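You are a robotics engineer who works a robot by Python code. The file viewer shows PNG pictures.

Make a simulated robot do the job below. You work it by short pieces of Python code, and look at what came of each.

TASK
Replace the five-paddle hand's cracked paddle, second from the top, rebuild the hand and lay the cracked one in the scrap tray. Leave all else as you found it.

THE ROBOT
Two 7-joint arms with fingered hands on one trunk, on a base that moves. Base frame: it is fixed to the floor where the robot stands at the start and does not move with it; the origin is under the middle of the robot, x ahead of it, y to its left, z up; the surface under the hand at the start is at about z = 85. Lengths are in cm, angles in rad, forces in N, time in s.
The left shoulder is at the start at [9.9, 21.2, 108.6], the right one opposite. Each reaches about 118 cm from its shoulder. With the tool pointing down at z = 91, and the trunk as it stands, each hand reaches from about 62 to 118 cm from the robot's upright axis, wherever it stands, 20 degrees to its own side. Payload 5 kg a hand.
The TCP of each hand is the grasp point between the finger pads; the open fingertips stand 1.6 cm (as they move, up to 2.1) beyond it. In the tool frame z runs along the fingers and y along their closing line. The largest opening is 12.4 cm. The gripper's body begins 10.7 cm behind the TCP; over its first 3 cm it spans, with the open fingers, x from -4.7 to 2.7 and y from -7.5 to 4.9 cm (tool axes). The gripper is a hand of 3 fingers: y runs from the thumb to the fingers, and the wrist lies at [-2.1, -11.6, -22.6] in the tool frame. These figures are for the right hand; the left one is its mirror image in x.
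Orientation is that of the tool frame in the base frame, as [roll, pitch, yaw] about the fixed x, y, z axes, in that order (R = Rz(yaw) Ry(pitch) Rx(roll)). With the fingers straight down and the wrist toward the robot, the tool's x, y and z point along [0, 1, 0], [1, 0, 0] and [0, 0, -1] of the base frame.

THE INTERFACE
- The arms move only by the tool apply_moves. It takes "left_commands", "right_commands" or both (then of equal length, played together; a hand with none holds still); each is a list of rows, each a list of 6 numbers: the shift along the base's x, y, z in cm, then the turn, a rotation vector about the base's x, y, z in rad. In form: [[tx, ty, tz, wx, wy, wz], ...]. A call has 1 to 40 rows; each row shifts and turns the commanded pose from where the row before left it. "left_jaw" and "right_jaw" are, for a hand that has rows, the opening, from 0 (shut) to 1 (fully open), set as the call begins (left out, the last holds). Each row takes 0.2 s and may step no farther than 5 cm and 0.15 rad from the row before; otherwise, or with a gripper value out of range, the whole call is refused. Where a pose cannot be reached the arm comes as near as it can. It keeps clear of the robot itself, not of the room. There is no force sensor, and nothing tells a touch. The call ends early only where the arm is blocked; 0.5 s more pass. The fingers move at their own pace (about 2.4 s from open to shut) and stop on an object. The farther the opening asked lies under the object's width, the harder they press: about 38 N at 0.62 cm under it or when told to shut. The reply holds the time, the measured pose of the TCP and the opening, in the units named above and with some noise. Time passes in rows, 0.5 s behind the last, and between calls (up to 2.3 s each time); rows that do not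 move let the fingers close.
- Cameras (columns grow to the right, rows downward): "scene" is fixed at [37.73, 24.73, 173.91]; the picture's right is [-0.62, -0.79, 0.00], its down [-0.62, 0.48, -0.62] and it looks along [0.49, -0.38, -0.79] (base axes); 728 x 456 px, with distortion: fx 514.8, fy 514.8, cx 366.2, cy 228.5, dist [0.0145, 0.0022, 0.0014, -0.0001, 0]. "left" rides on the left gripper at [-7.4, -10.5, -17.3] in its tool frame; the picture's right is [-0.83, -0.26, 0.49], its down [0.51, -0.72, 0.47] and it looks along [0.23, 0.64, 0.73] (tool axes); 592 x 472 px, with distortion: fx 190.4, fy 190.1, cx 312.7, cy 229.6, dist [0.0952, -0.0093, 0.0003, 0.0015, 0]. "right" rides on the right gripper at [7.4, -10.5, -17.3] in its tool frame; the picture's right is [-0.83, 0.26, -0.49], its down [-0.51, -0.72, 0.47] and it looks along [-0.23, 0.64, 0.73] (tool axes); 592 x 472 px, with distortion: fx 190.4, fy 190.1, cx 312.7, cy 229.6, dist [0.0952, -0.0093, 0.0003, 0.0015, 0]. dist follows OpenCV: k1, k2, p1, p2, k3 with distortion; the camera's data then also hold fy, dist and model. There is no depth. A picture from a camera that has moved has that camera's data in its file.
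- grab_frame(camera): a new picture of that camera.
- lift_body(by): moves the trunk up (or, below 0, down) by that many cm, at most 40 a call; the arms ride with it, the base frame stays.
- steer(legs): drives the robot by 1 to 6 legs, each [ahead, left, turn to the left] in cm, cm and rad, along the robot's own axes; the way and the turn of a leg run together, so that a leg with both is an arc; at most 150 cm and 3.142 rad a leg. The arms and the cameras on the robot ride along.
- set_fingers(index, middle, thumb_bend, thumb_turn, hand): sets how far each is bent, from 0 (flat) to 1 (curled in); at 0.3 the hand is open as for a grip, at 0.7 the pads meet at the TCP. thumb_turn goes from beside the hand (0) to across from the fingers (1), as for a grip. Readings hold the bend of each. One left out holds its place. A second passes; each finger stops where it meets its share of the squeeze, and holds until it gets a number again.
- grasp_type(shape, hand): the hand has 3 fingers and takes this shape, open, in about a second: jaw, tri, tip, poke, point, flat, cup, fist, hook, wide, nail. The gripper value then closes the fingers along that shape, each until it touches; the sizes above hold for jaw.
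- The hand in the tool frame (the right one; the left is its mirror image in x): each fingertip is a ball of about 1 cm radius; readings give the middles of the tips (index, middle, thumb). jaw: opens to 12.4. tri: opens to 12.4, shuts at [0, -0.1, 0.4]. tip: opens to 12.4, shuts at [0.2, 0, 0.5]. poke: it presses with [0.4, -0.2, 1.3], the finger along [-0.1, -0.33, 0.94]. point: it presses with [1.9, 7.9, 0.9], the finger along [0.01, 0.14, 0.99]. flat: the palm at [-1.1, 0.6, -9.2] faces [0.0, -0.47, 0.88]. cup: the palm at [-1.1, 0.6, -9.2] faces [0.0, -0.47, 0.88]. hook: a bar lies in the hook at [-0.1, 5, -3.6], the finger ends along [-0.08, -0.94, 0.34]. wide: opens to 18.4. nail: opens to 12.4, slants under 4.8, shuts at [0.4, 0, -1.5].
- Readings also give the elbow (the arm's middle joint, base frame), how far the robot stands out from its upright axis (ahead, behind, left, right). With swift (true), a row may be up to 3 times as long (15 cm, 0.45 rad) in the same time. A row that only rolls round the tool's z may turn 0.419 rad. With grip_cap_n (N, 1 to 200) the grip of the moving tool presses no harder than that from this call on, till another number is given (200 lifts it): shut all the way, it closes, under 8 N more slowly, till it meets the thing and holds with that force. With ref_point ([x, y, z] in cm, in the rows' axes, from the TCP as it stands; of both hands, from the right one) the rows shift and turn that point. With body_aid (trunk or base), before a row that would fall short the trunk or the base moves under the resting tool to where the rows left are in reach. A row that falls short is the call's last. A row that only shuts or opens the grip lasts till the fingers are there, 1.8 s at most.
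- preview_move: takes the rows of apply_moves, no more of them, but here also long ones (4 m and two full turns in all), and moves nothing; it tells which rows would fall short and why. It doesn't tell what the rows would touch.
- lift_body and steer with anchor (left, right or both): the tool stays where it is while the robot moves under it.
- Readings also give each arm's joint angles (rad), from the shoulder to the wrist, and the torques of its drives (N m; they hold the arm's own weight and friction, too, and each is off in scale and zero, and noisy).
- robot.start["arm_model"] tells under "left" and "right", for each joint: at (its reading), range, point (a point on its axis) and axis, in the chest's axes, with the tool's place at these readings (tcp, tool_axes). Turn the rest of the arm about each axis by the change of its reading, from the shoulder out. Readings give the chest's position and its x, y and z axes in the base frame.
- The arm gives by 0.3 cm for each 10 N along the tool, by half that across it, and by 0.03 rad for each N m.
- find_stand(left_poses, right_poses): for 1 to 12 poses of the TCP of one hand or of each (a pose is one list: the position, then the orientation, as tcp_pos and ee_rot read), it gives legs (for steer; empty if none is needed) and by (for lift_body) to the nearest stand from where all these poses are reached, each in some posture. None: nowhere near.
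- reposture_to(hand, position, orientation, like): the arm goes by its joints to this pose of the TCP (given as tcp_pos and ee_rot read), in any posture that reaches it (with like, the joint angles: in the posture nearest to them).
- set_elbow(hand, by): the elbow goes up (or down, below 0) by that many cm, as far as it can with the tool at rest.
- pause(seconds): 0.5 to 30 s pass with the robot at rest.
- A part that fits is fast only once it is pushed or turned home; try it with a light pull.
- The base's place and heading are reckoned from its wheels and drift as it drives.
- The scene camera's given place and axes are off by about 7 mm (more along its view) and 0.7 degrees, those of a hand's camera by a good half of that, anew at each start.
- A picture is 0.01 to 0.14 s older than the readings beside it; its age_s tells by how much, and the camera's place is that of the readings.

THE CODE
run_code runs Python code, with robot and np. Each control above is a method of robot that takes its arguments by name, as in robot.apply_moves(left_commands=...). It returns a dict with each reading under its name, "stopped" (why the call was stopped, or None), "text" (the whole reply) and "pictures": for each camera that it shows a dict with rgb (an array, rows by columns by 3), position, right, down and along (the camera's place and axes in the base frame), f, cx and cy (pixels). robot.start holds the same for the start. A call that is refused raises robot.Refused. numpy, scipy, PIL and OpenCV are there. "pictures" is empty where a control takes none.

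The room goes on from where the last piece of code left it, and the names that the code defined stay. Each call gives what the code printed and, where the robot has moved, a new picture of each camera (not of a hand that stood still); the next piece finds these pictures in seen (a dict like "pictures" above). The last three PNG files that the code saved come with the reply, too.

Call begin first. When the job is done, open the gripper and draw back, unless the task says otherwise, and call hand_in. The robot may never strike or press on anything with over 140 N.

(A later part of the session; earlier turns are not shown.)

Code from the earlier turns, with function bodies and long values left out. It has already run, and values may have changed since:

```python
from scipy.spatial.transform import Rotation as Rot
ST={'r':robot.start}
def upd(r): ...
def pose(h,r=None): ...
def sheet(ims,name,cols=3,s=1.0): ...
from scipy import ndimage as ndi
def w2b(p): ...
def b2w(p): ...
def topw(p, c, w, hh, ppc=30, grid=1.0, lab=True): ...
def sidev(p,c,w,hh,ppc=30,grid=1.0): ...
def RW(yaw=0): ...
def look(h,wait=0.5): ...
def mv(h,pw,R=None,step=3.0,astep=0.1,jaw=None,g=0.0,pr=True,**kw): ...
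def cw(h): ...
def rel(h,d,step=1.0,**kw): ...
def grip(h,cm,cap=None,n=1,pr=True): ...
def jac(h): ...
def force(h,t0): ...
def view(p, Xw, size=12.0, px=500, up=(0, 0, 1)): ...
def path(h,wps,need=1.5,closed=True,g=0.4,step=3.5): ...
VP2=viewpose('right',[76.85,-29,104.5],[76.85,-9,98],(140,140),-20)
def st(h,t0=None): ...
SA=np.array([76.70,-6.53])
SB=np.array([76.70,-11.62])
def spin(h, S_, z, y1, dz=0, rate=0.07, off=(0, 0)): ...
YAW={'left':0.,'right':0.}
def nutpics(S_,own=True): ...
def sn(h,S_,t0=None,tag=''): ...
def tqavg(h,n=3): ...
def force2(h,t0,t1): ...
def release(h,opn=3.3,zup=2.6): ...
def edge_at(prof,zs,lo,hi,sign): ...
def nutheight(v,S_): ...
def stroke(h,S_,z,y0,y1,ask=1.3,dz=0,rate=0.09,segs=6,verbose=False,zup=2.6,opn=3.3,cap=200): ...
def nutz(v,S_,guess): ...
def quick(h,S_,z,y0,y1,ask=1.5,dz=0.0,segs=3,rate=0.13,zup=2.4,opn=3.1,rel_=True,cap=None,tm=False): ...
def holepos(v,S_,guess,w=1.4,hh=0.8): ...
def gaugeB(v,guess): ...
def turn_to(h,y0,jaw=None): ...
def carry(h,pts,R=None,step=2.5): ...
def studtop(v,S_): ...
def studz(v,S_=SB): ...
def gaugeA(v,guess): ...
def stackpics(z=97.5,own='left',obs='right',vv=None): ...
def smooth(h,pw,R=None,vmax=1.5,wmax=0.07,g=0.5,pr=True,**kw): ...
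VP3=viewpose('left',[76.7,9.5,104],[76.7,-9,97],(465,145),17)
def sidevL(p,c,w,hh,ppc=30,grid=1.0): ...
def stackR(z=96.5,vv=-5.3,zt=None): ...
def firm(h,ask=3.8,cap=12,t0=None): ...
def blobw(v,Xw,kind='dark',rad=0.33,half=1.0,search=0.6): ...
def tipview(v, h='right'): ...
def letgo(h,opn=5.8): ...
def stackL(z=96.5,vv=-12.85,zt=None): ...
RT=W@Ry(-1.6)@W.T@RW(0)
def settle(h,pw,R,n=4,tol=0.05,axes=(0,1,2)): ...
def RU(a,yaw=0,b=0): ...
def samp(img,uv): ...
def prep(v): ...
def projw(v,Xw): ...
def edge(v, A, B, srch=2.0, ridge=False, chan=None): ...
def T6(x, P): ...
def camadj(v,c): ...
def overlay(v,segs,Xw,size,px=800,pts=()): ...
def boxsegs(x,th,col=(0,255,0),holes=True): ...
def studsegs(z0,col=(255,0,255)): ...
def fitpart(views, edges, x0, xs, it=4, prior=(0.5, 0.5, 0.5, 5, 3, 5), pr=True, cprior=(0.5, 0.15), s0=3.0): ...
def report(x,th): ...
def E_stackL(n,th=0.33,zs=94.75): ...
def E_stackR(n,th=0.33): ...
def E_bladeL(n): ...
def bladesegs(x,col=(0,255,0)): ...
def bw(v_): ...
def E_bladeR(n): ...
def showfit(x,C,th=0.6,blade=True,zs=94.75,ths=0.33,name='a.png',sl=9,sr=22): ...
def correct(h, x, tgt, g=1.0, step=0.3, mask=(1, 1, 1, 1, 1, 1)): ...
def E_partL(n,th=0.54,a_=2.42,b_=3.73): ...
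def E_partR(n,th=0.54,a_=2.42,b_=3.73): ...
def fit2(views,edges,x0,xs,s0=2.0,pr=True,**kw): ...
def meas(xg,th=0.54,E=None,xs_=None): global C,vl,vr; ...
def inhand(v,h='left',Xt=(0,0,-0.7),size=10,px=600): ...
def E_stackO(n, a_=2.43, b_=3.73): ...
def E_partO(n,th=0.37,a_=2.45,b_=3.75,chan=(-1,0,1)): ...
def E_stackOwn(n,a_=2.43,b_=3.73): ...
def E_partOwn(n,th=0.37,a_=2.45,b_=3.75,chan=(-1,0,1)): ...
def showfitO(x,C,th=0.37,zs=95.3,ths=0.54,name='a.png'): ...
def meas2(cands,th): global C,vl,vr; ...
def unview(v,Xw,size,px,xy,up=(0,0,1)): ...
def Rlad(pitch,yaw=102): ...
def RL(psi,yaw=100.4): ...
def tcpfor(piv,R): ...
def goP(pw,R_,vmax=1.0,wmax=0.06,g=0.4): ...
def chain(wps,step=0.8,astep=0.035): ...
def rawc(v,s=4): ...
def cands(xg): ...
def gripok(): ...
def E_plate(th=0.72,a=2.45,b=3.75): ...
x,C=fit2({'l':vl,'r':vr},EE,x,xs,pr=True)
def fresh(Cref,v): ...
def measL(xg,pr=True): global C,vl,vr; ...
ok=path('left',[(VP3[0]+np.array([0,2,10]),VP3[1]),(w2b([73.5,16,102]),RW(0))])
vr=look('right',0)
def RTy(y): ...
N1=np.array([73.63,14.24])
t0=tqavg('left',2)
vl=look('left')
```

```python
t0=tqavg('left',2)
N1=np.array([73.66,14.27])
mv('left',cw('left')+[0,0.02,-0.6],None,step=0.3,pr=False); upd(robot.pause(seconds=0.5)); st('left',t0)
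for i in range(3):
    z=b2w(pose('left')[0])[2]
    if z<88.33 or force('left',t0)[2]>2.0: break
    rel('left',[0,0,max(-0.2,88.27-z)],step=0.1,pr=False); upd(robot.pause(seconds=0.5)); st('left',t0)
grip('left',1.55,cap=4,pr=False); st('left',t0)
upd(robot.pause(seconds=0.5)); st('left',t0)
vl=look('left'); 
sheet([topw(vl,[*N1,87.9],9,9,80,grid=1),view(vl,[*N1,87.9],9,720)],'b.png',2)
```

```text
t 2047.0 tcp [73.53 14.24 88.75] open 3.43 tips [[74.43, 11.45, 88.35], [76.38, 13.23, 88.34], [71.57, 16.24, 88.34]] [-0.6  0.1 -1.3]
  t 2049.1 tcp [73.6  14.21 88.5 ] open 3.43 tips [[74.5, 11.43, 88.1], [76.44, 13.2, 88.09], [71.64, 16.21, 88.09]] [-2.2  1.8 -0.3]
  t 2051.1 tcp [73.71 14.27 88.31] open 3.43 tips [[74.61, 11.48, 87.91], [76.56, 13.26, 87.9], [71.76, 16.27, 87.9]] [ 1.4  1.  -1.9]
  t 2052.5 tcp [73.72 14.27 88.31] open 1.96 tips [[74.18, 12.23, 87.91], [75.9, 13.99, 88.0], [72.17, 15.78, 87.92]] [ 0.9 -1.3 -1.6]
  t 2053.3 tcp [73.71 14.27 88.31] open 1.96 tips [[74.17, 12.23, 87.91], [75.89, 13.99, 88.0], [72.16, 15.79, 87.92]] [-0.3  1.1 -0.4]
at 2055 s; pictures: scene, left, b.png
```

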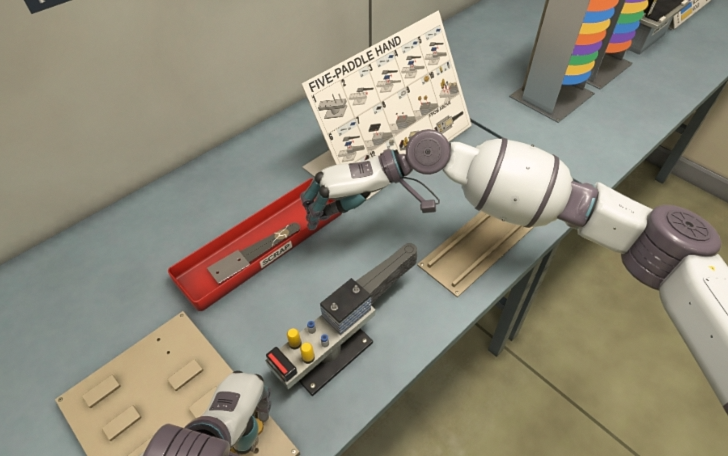

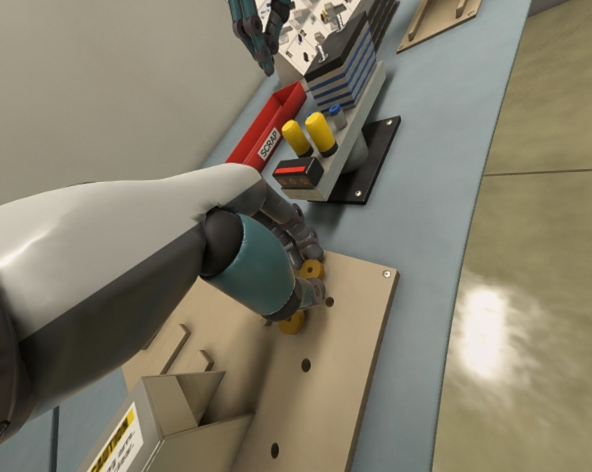

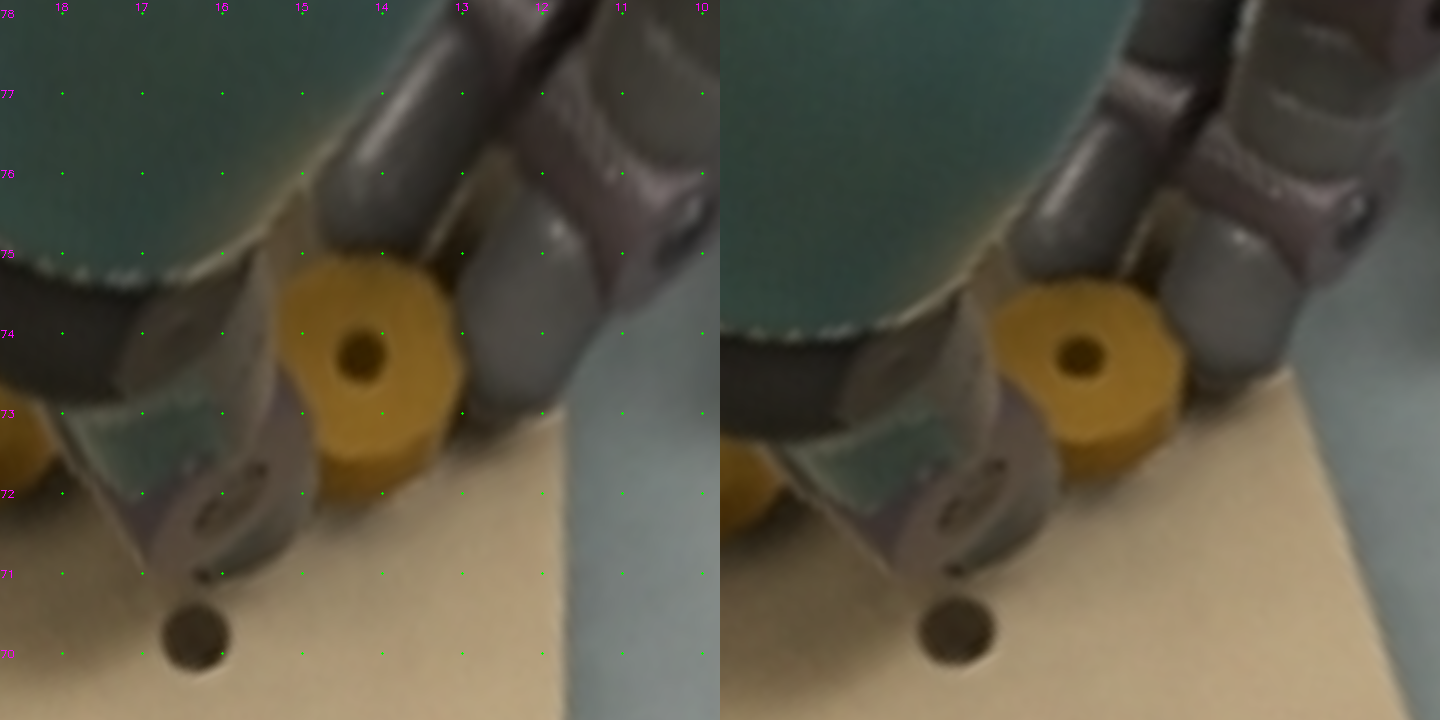

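```python
grip('left',2.7,cap=200,pr=False); t0=tqavg('left',4); st('left',t0)
for i in range(3):
    rel('left',[0,0,-0.12],step=0.06,pr=False); tt=tqavg('left',2); 
    J=jac('left')[:3]; f=b2w(np.linalg.lstsq(J.T,-(tt-t0),rcond=None)[0]).round(1); st('left'); print(f)
    if f[2]>2.0: break
```

```text
t 2061.2 tcp [73.71 14.28 88.32] open 2.53 tips [[74.35, 11.93, 87.91], [76.16, 13.68, 88.0], [72.03, 16.08, 87.92]] [ 1.7 -0.9 -0.9]
  t 2064.2 tcp [73.7  14.26 88.29] open 2.64 tips [[74.33, 11.91, 87.88], [76.15, 13.66, 87.97], [71.89, 16.02, 87.93]] 
[ 0.1 -0.6  2. ]
  t 2067.0 tcp [73.63 14.39 88.27] open 2.65 tips [[74.25, 12.04, 87.85], [76.08, 13.77, 87.92], [71.82, 16.16, 87.92]] 
[ 0.2 -0.9  3.2]
at 2067 s; pictures: scene, left
```

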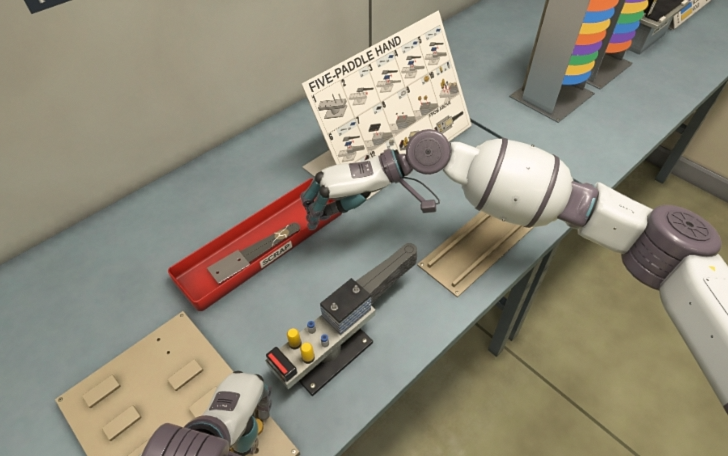

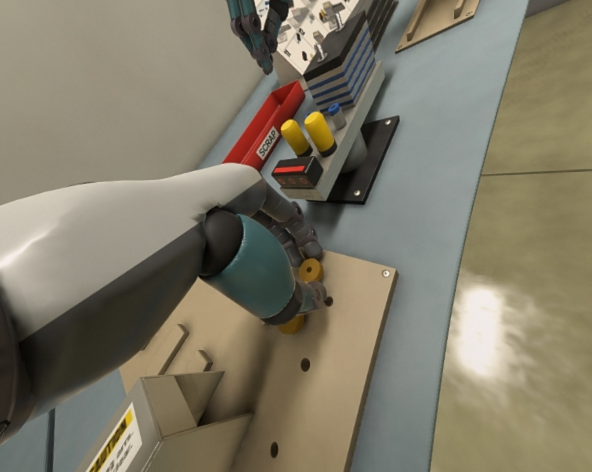

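```python
rel('left',[0,0,0.2],step=0.1,pr=False); upd(robot.pause(seconds=0.5)); st('left',t0)
grip('left',1.55,cap=4,pr=False); st('left',t0)
v0=look('left'); i0=inhand(v0,'left',(0,0,0.4),6,600)
rel('left',[0,0,1.2],step=0.3,pr=False); st('left',t0)
v1=look('left'); i1=inhand(v1,'left',(0,0,0.4),6,600)
vs=look('scene',0)
sheet([i0,i1,view(vs,[*N1,88.5],10,600)],'b.png',3)
```

```text
t 2071.0 tcp [73.59 14.38 88.4 ] open 2.56 tips [[74.21, 12.03, 87.99], [76.04, 13.77, 88.06], [71.78, 16.17, 87.99]] [ 0.3  0.6 -0.2]
  t 2072.4 tcp [73.6  14.37 88.4 ] open 1.88 tips [[73.98, 12.28, 87.95], [75.74, 14.05, 88.13], [72.08, 15.94, 88.03]] [-0.1 -2.1 -1.2]
  t 2075.4 tcp [73.62 14.34 89.45] open 1.81 tips [[73.83, 12.31, 88.99], [75.69, 14.16, 89.15], [72.1, 15.9, 89.08]] [-0.7  0.5 -1.1]
at 2077 s; pictures: scene, left, b.png
```

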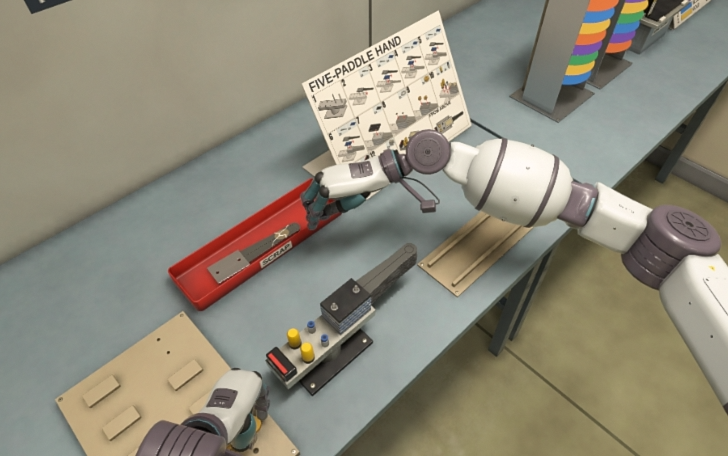

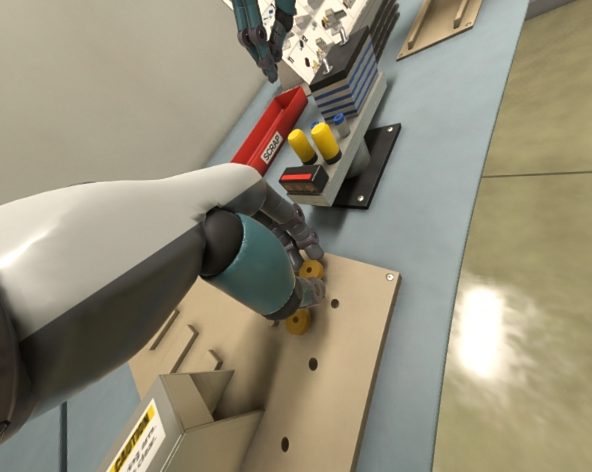

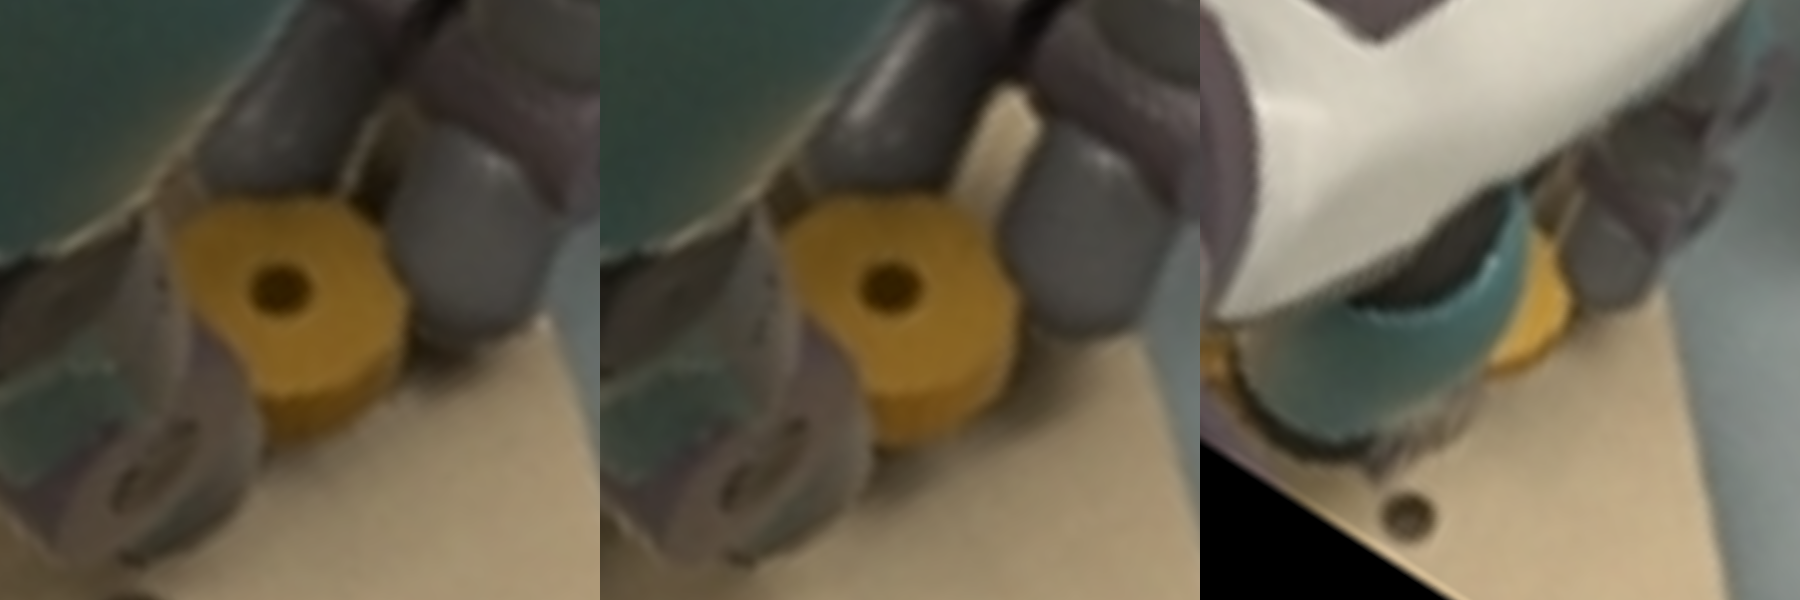

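```python
ims=[i1]
for i in range(2):
    upd(robot.pause(seconds=2)); st('left'); ims.append(inhand(look('left',0),'left',(0,0,0.4),6,600))
sheet(ims,'b.png',3)
```

```text
t 2081.4 tcp [73.62 14.34 89.44] open 1.81 tips [[73.83, 12.31, 88.98], [75.69, 14.16, 89.14], [72.1, 15.9, 89.07]] 
  t 2084.3 tcp [73.62 14.34 89.44] open 1.81 tips [[73.83, 12.31, 88.98], [75.69, 14.16, 89.14], [72.1, 15.9, 89.07]]
at 2085 s; pictures: scene, b.png
```

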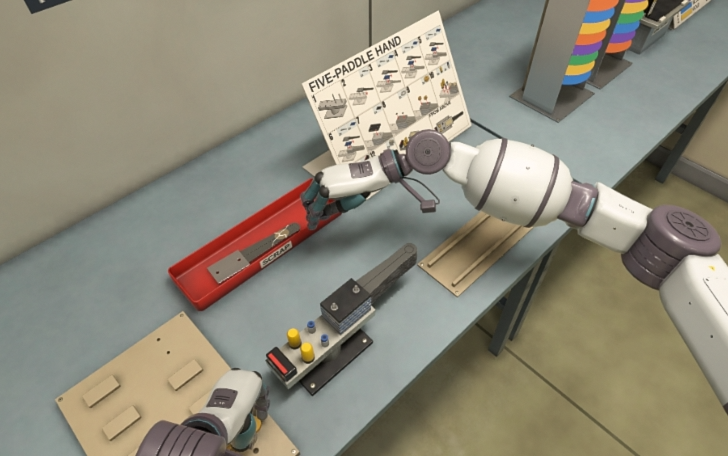

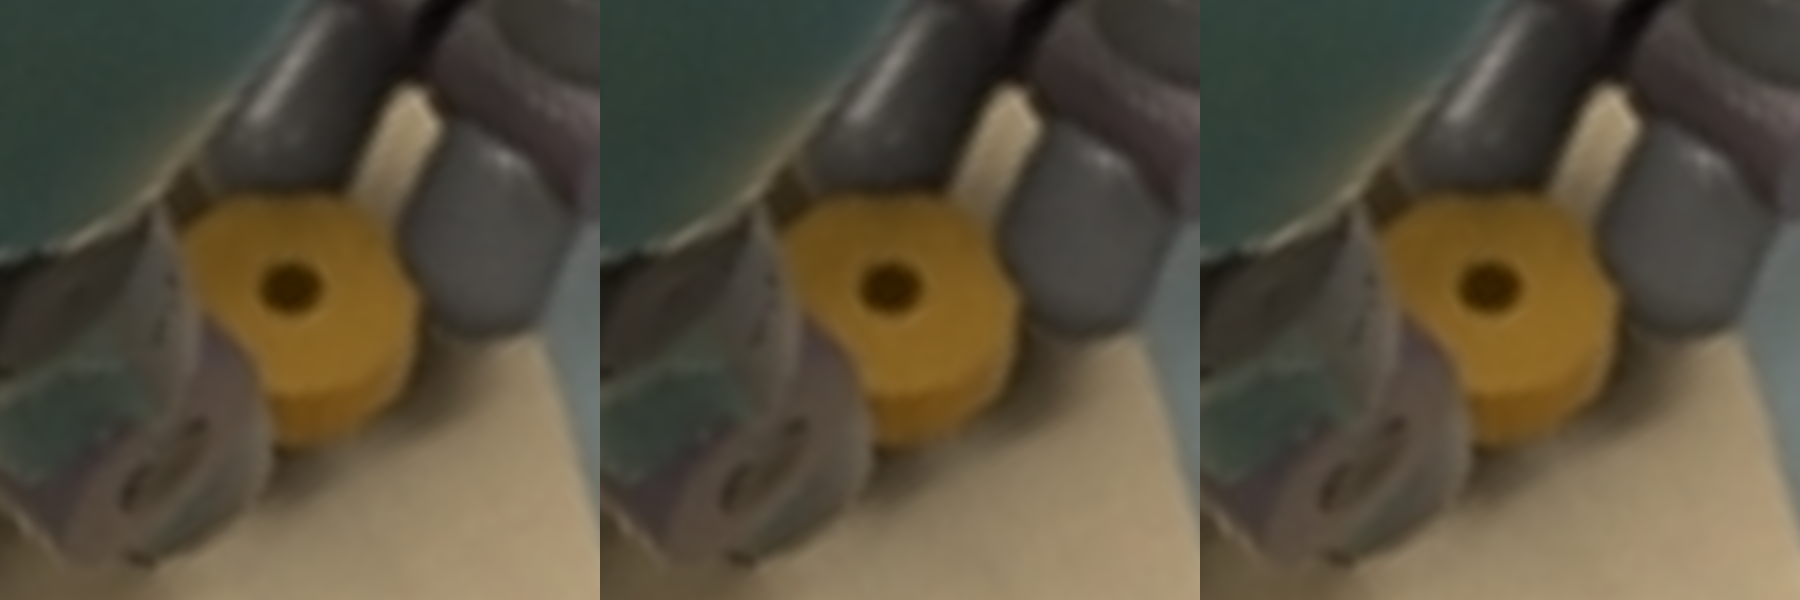

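```python
smooth('left',[*N1,96],RTy(-45),vmax=1.0,g=0,pr=False); st('left')
smooth('left',[74,12,102.5],RTy(-20),vmax=1.2,g=0,pr=False); st('left')
smooth('left',[*SA,102.0],RTy(0),vmax=1.3,g=0.5); YAW['left']=0; st('left')
smooth('left',[*SA,100.9],RTy(0),vmax=0.6,g=0.5); st('left')
vl=look('left'); vr=look('right',0)
sheet([sidev(vr,[76.7,SA[1],99],7,6,130,grid=0.5),topw(vl,[*SA,100.4],6,6,130,grid=0.5)],'b.png',2)
```

```text
t 2089.3 tcp [73.76 14.32 95.96] open 1.64 tips [[73.97, 12.29, 95.5], [75.74, 14.14, 95.57], [72.2, 15.74, 95.48]] 
  t 2091.9 tcp [ 74.11  11.98 102.44] open 1.64 tips [[75.15, 10.23, 101.99], [75.99, 12.64, 102.05], [72.1, 12.63, 101.95]] 
left t 2097.8 W [ 76.8   -6.6  102.09] rv [-0.41 -1.47 -0.35] open 1.7 stop None
  t 2097.8 tcp [ 76.8   -6.6  102.09] open 1.7 tips [[78.43, -7.82, 101.64], [78.34, -5.33, 101.69], [74.79, -6.49, 101.81]] 
left t 2099.9 W [ 76.78  -6.4  100.89] rv [ 0.   -1.81  0.16] open 1.7 stop None
  t 2099.9 tcp [ 76.78  -6.4  100.89] open 1.7 tips [[78.42, -7.6, 100.44], [78.31, -5.11, 100.51], [74.77, -6.3, 100.6]]
at 2102 s; pictures: scene, left, b.png
```

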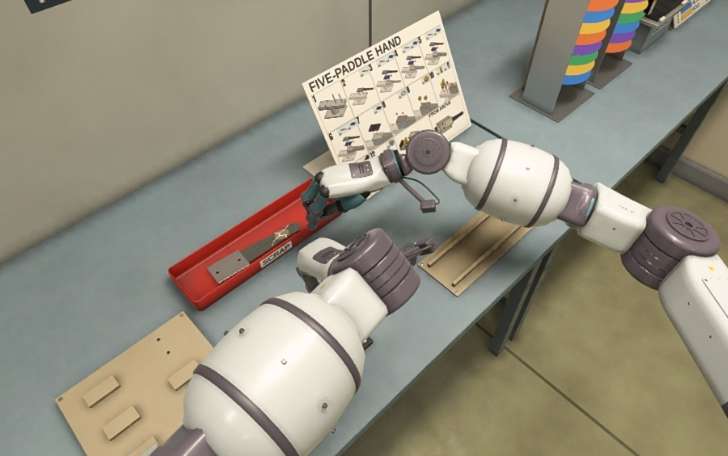

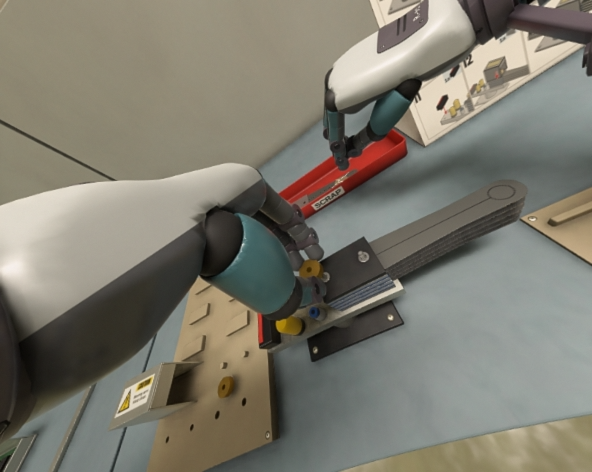

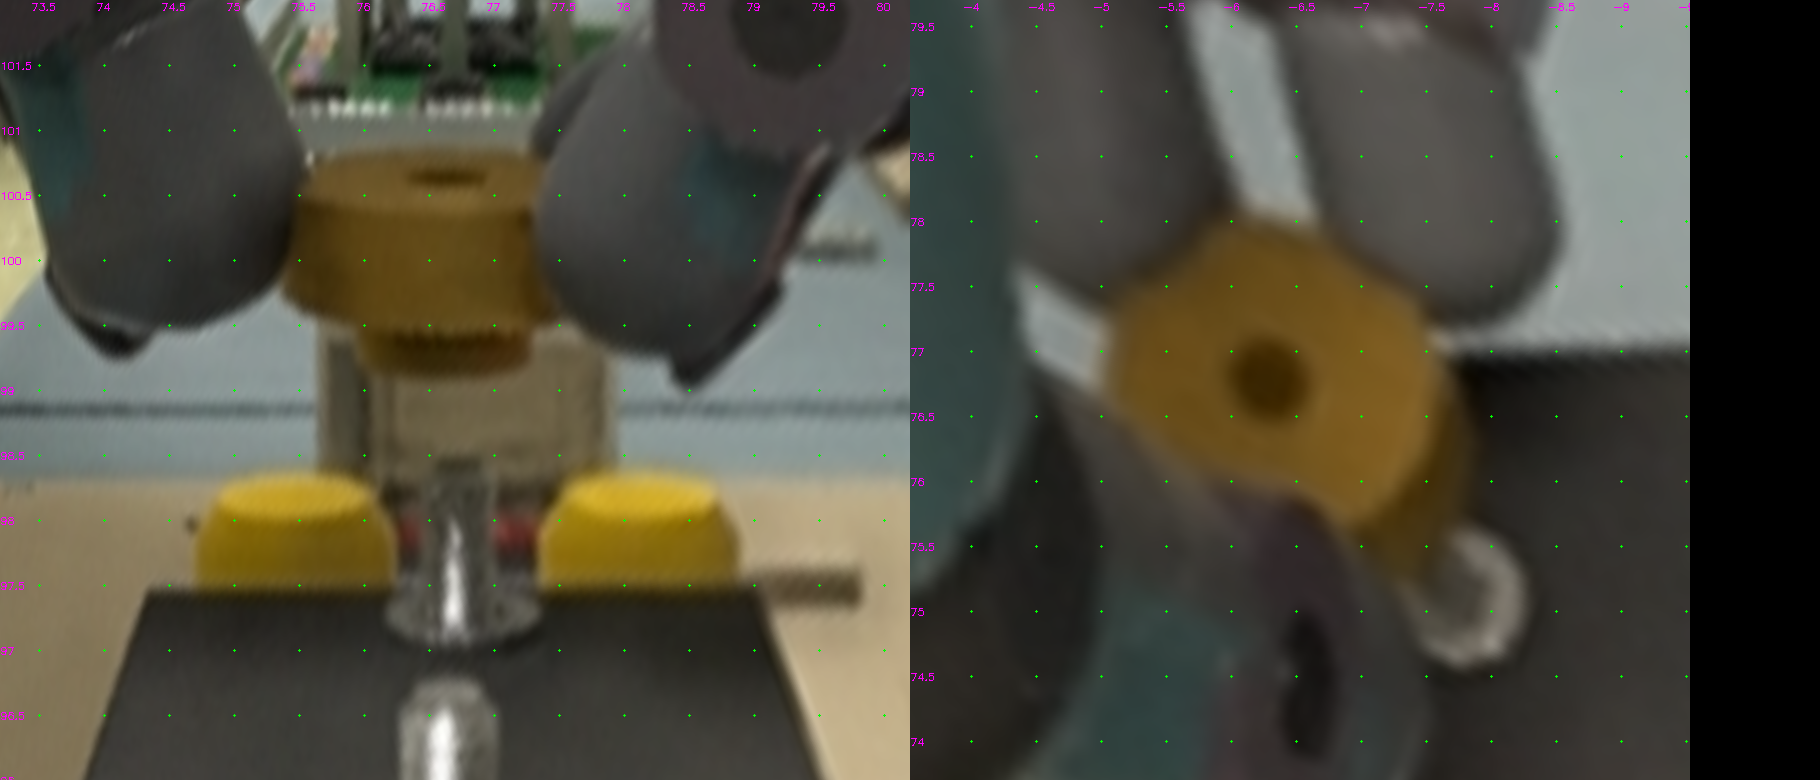

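```python
xp=np.array([0.03,0.03,96.95,0,0,0.])
sg=boxsegs(xp,0.72,(255,255,0))+studsegs(96.95)
sheet([overlay(vr,sg,[76.7,-9,98],8,900),overlay(vl,sg,[76.7,-9,97],12,900)],'a.png',2)
```

```text
at 2102 s; pictures: a.png
```

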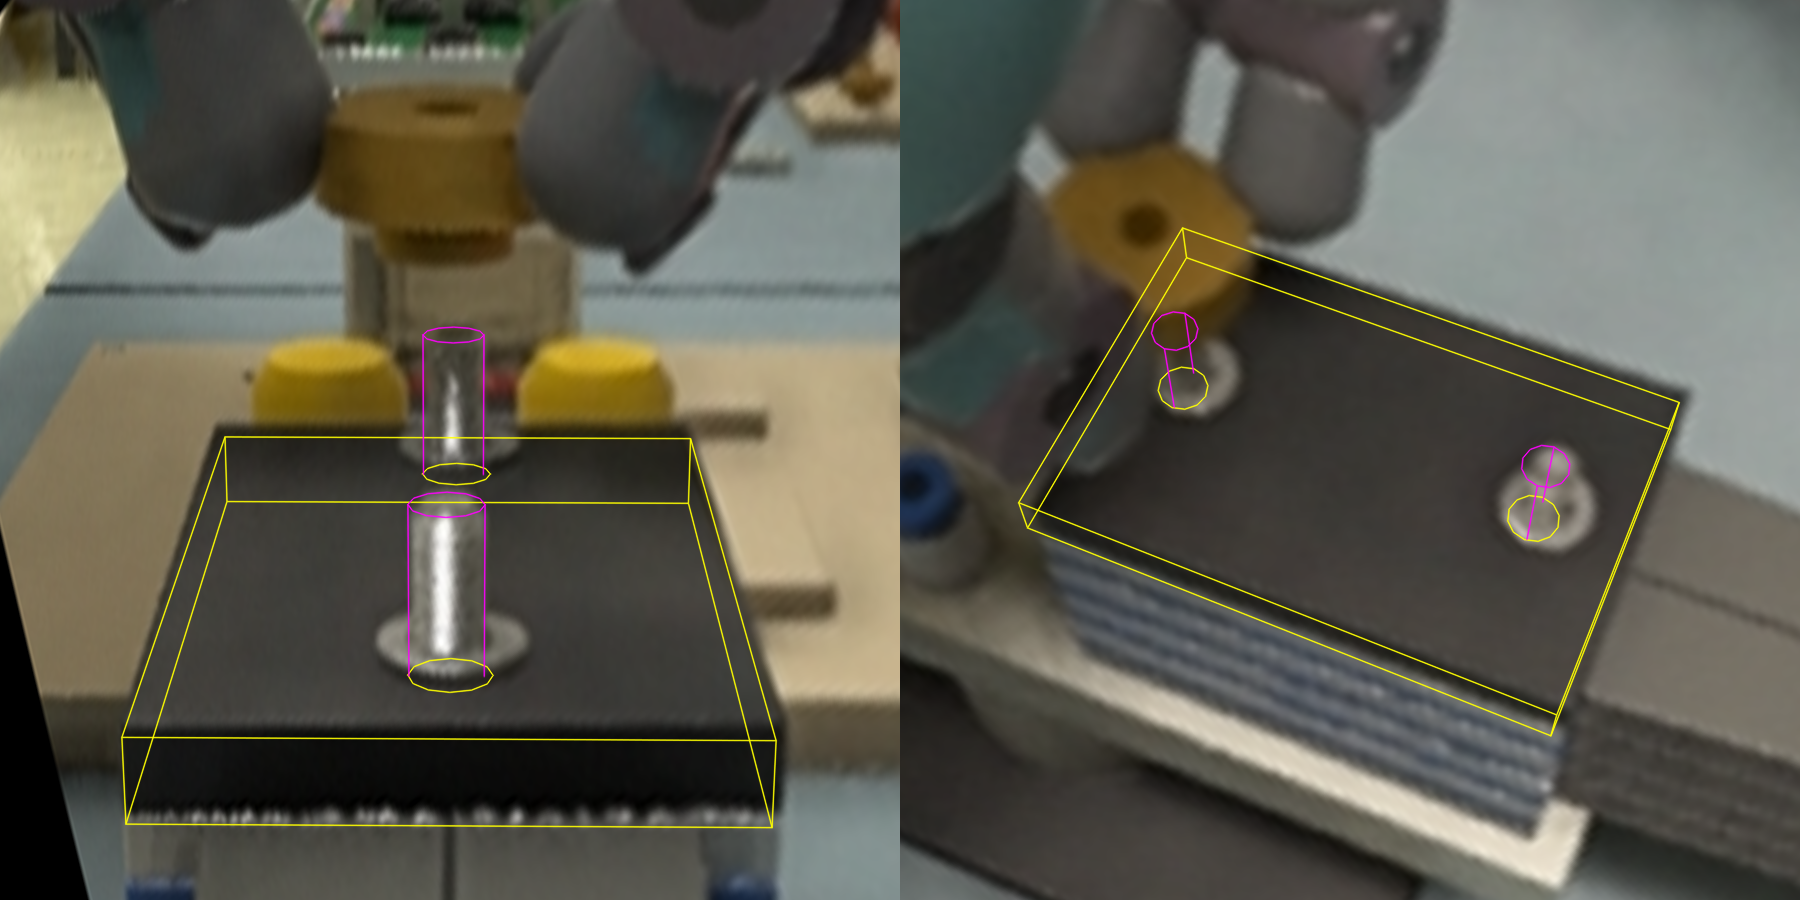

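```python
a2,b2=2.45,3.75
EP_r=[('r','s',[s*a2,3.4,0],[s*a2,1.0,0],{}) for s in (1,-1)]+[('r','s',[s*a2,0,0],[s*a2,-3.3,0],{}) for s in (1,-1)]
EP_r+=[('r','s',[s*1.5,b2,0],[s*2.3,b2,0],{}) for s in (1,-1)]+[('r','s',[s*0.4,-b2,0],[s*2.2,-b2,0],{}) for s in (1,-1)]
EP_r+=[('r','s',[s*a2,-b2,-0.1],[s*a2,-b2,-0.62],{}) for s in (1,-1)]
EP_l=[('l','s',[a2,1.5,0],[a2,-1,0],{}),('l','s',[a2,-1,0],[a2,-3.5,0],{}),('l','s',[2.2,-b2,0],[0,-b2,0],{}),('l','s',[0,-b2,0],[-2.2,-b2,0],{}),('l','s',[-a2,2.8,-0.72],[-a2,0,-0.72],{}),('l','s',[-a2,0,-0.72],[-a2,-3.4,-0.72],{})]
XP=np.array([0.03,0.0,96.95,0,0,0.])
def darkc(v,Xw,r=0.55,ppc=60,chan=0):
    # centre of a dark spot near Xw, as a ray (origin, dir) in W
    px=120; size=2.0
    im=view(v,Xw,size,px).astype(float)[...,chan]
    X=w2b(Xw); d=X-v['position']; d/=np.linalg.norm(d); ex=np.cross(d,[0,0,1]); ex/=np.linalg.norm(ex); ey=np.cross(d,ex)
    sy=max(3,12*abs(d[2])); g=ndi.gaussian_filter(im,(sy*0.7,8))-ndi.gaussian_filter(im,(sy*1.5,16))
    m=int(r*ppc); gg=np.zeros_like(g); my=int(m*max(abs(d[2]),0.45)); gg[60-my:60+my,60-m:60+m]=g[60-my:60+my,60-m:60+m]
    iy,ix=np.unravel_index(np.argmin(gg),g.shape)
    f=lambda a,b,c:0.5*(a-c)/(a-2*b+c)
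    y=iy+f(*g[iy-1:iy+2,ix]); x_=ix+f(*g[iy,ix-1:ix+2])
    P=X+ex*((x_)/ppc-1)+ey*((y)/ppc-1)
    o=b2w(v['position']); dd=b2w(P)-o
    return o,dd/np.linalg.norm(dd)
def trirays(R_):
    A=sum(np.eye(3)-np.outer(d,d) for o,d in R_); b=sum((np.eye(3)-np.outer(d,d))@o for o,d in R_); X=np.linalg.solve(A,b)
    return X,np.linalg.norm((np.eye(3)-np.outer(R_[0][1],R_[0][1]))@(X-R_[0][0]))*2
def nutmeas(Xg,new=True,EL=None,show=True,S_=None):
    global vl,vr,C
    if new: vl=look('left',0.5); vr=look('right',0)
    _,C=fitpart({'l':vl,'r':vr},EP_r+(EP_l if EL is None else EL),XP,XP,s0=3.0,pr=False,it=3,cprior=(0.25,0.15))
    X=np.array(Xg,float)
    for i in range(2): X,e=trirays([darkc(C['l'],X),darkc(C['r'],X)])
    S_=SA if abs(X[1]-SA[1])<2.5 else SB
    print(' nut top',X.round(2),'off',(X[:2]-S_).round(2),'miss %.2f'%e,'tcp',b2w(pose('left')[0]).round(2),'open',ST['r']['left_opening'])
    if show:
        circ=lambda c,r,col:[(c+r*np.array([np.cos(t),np.sin(t),0]),c+r*np.array([np.cos(t+.5236),np.sin(t+.5236),0]),col) for t in np.arange(12)*.5236]
        sg=boxsegs(XP,0.72,(255,255,0),False)+circ(X,0.3,(0,255,0))+circ(X,1.29,(0,255,0))+circ(X-[0,0,0.9],1.29,(0,255,0))+circ(X-[0,0,1.35],0.65,(0,255,0))
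        for s in (SA,SB): sg+=circ(np.array([*s,98.3]),0.2,(255,0,255))+circ(np.array([*s,97.12]),0.6,(255,0,255))
        sheet([overlay(C['r'],sg,[76.7,-9,98],7,900),overlay(C['l'],sg,[76.7,-9,97.5],11,900)],'a.png',2)
    return X
X=nutmeas([76.65,-6.35,100.45],new=False)
```

```text
nut top [ 76.67  -6.22 100.38] off [-0.03  0.31] miss 0.02 tcp [ 76.78  -6.4  100.89] open 1.7
at 2102 s; pictures: a.png
```

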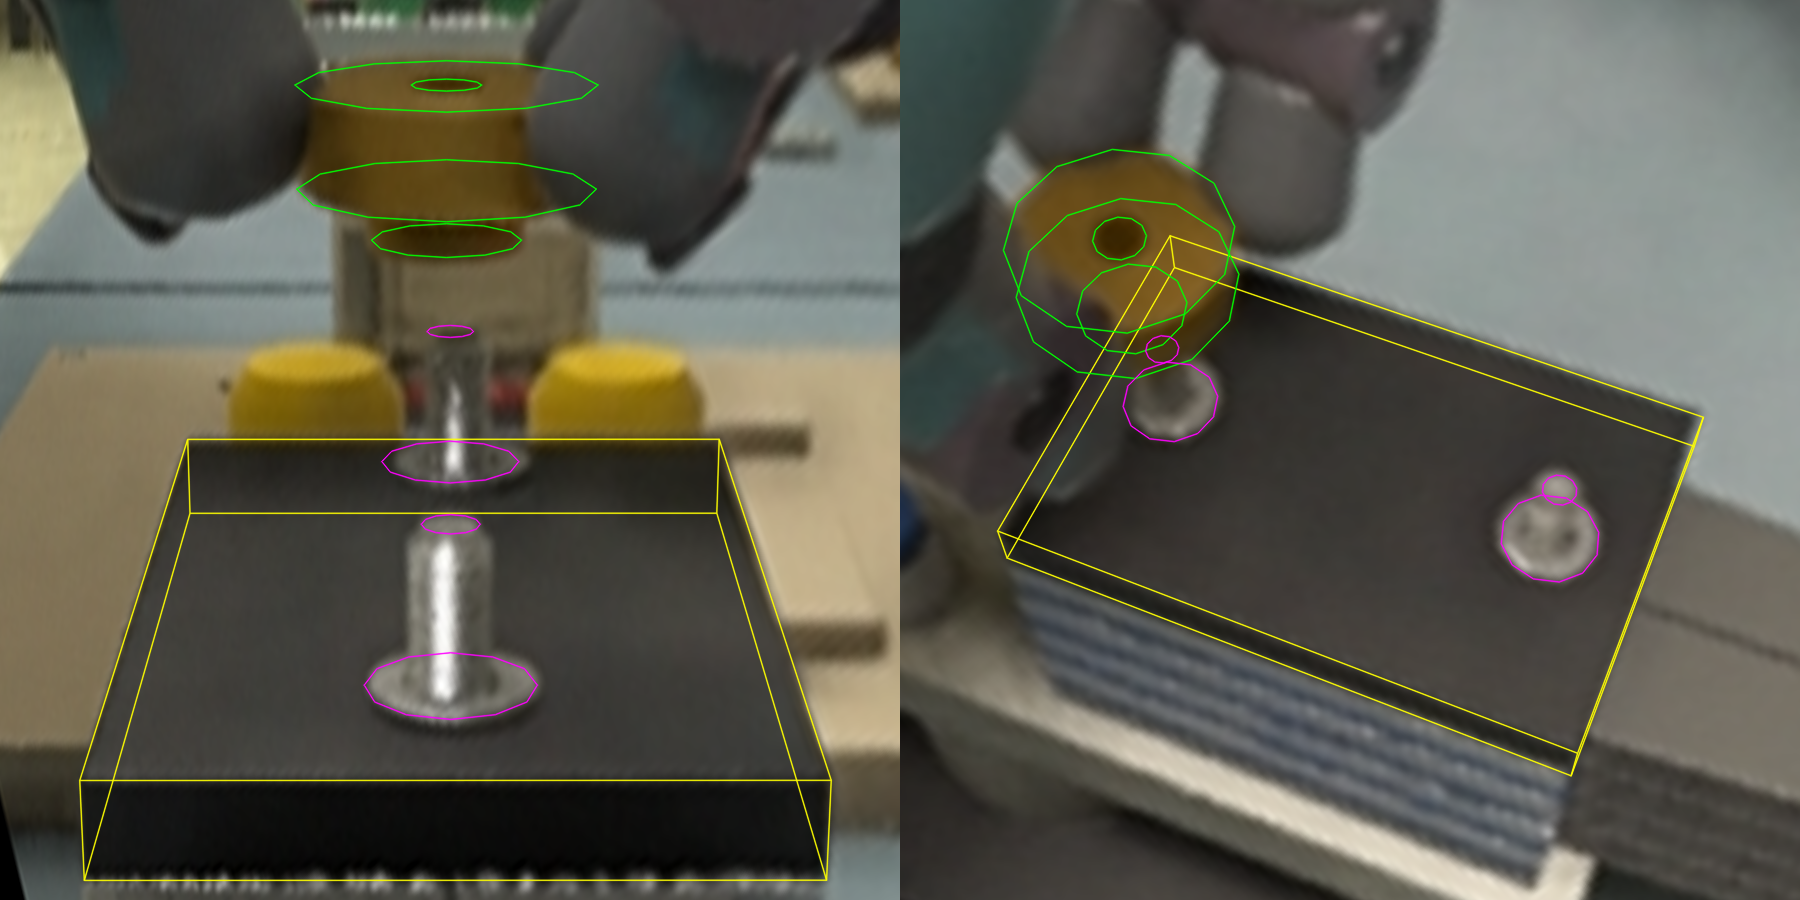

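```python
TA=np.array([76.765,-6.53]); TB=np.array([76.70,-11.62])
d=np.r_[TA-X[:2],99.85-X[2]]
rel('left',d,step=0.15,pr=False); X=nutmeas(X+d,show=False)
for i in range(3):
    d=np.r_[TA-X[:2],0]
    if np.abs(d).max()<0.05: break
    rel('left',d*0.7,step=0.1,pr=False); X=nutmeas(X+d*0.7,show=False)
X=nutmeas(X,new=False)
```

```text
nut top [76.73 -6.59 99.85] off [ 0.03 -0.06] miss 0.02 tcp [ 76.71  -6.76 100.28] open 1.7
 nut top [76.82 -6.59 99.81] off [ 0.12 -0.06] miss 0.02 tcp [ 76.86  -6.75 100.35] open 1.7
 nut top [76.82 -6.59 99.8 ] off [ 0.12 -0.06] miss 0.01 tcp [ 76.86  -6.75 100.35] open 1.7
 nut top [76.72 -6.59 99.79] off [ 0.02 -0.06] miss 0.03 tcp [ 76.75  -6.69 100.33] open 1.68
 nut top [76.72 -6.59 99.79] off [ 0.02 -0.06] miss 0.03 tcp [ 76.75  -6.69 100.33] open 1.68
at 2119 s; pictures: scene, left, a.png
```

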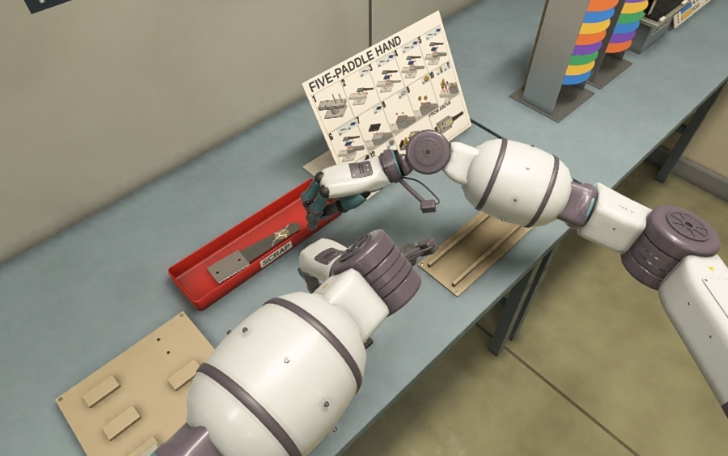

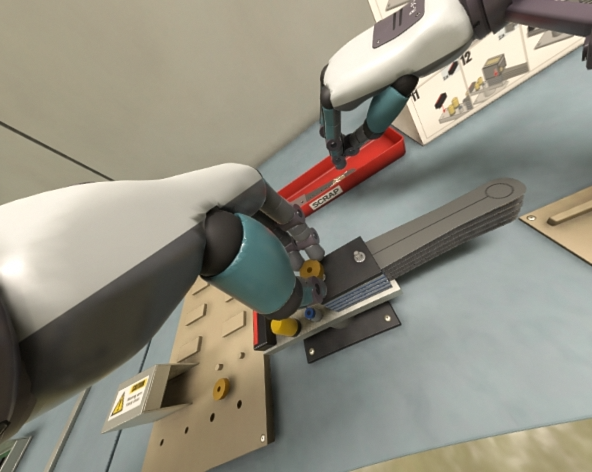

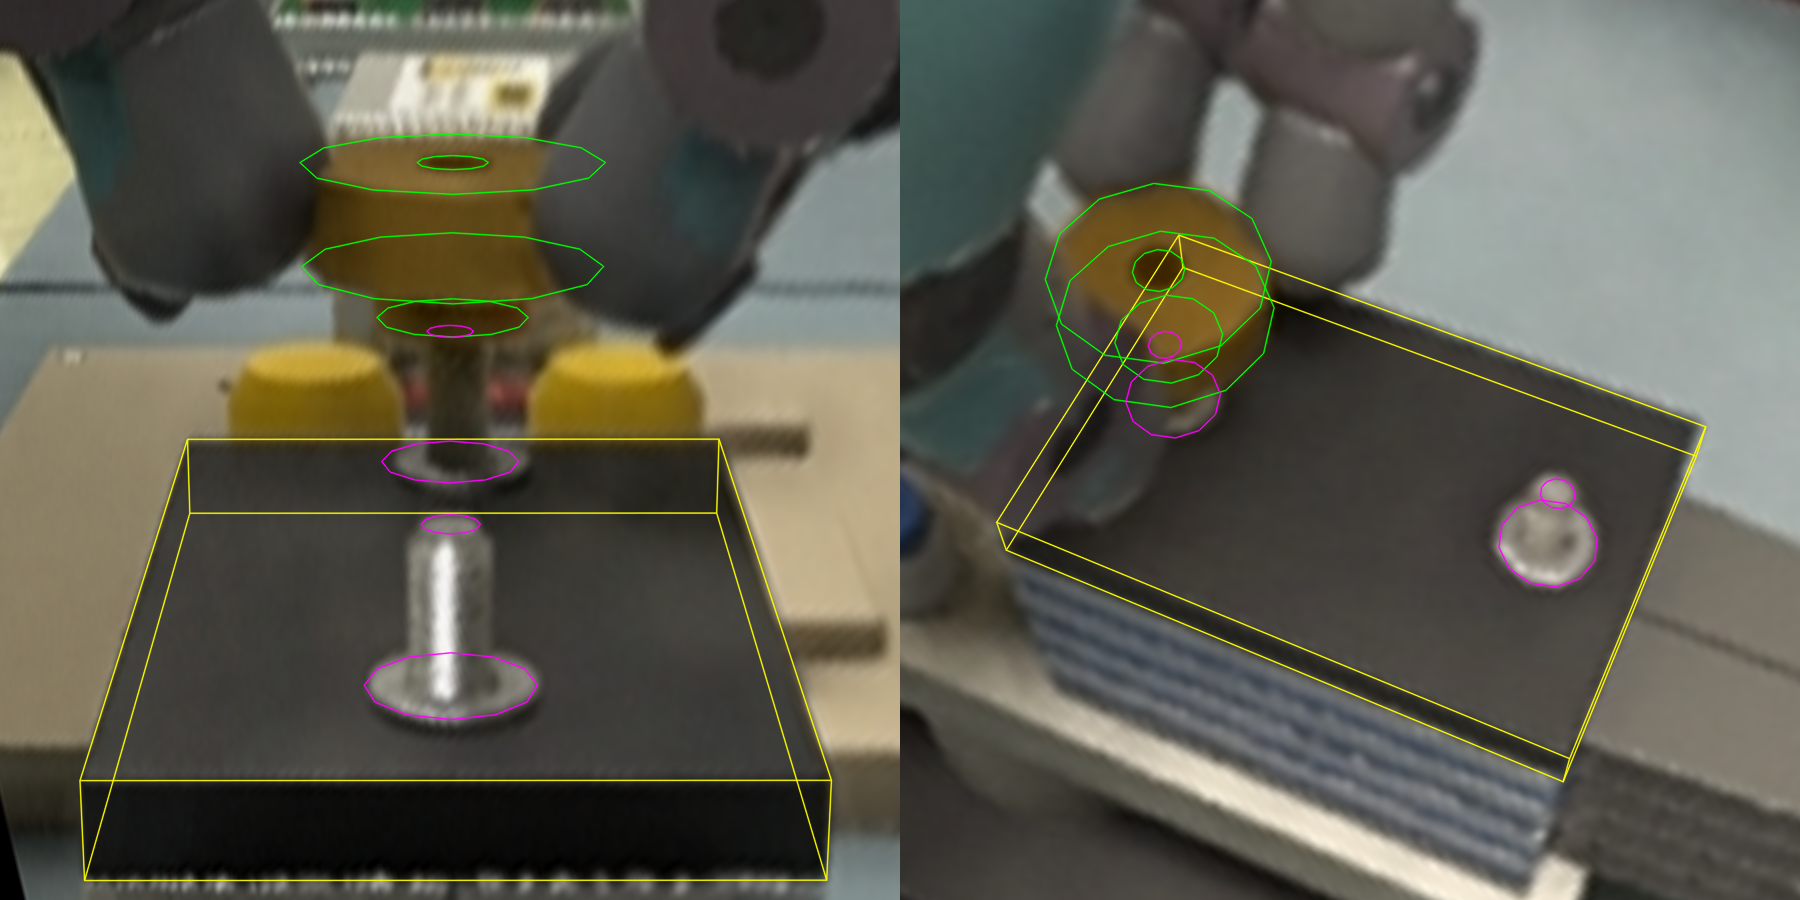

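```python
t0=tqavg('left',3)
ims=[]
for i in range(5):
    d=np.r_[(TA-X[:2])*0.5,-0.17]
    rel('left',d,step=0.07,pr=False); Xn=nutmeas(X+d,show=False); f=force('left',t0); print('   ',f)
    ims.append(view(C['r'],[*SA,98.6],4,360))
    stuck=Xn[2]>X[2]-0.04 and i>0
    X=Xn
    if f[2]>3 or X[2]<99.0: break
X=nutmeas(X,new=False); sheet(ims,'b.png',5)
```

```text
nut top [76.72 -6.55 99.66] off [ 0.02 -0.02] miss 0.00 tcp [ 76.78  -6.6  100.18] open 1.62
    [ 0.6 -1.4 -1. ]
 nut top [76.74 -6.53 99.44] off [ 0.04 -0.  ] miss 0.01 tcp [ 76.8   -6.67 100.03] open 1.62
    [ 0.8 -0.6 -0.6]
 nut top [76.8  -6.46 99.21] off [0.1  0.07] miss 0.01 tcp [76.85 -6.69 99.74] open 1.62
    [1.  0.7 0.1]
 nut top [76.72 -6.54 99.11] off [ 0.02 -0.01] miss 0.01 tcp [76.81 -6.67 99.72] open 1.62
    [ 1.1  0.2 -0.8]
 nut top [76.76 -6.52 98.86] off [0.06 0.01] miss 0.01 tcp [76.67 -6.66 99.37] open 1.62
    [ 0.3 -1.  -0.7]
 nut top [76.76 -6.52 98.86] off [0.06 0.01] miss 0.01 tcp [76.67 -6.66 99.37] open 1.62
at 2143 s; pictures: scene, left, a.png, b.png
```

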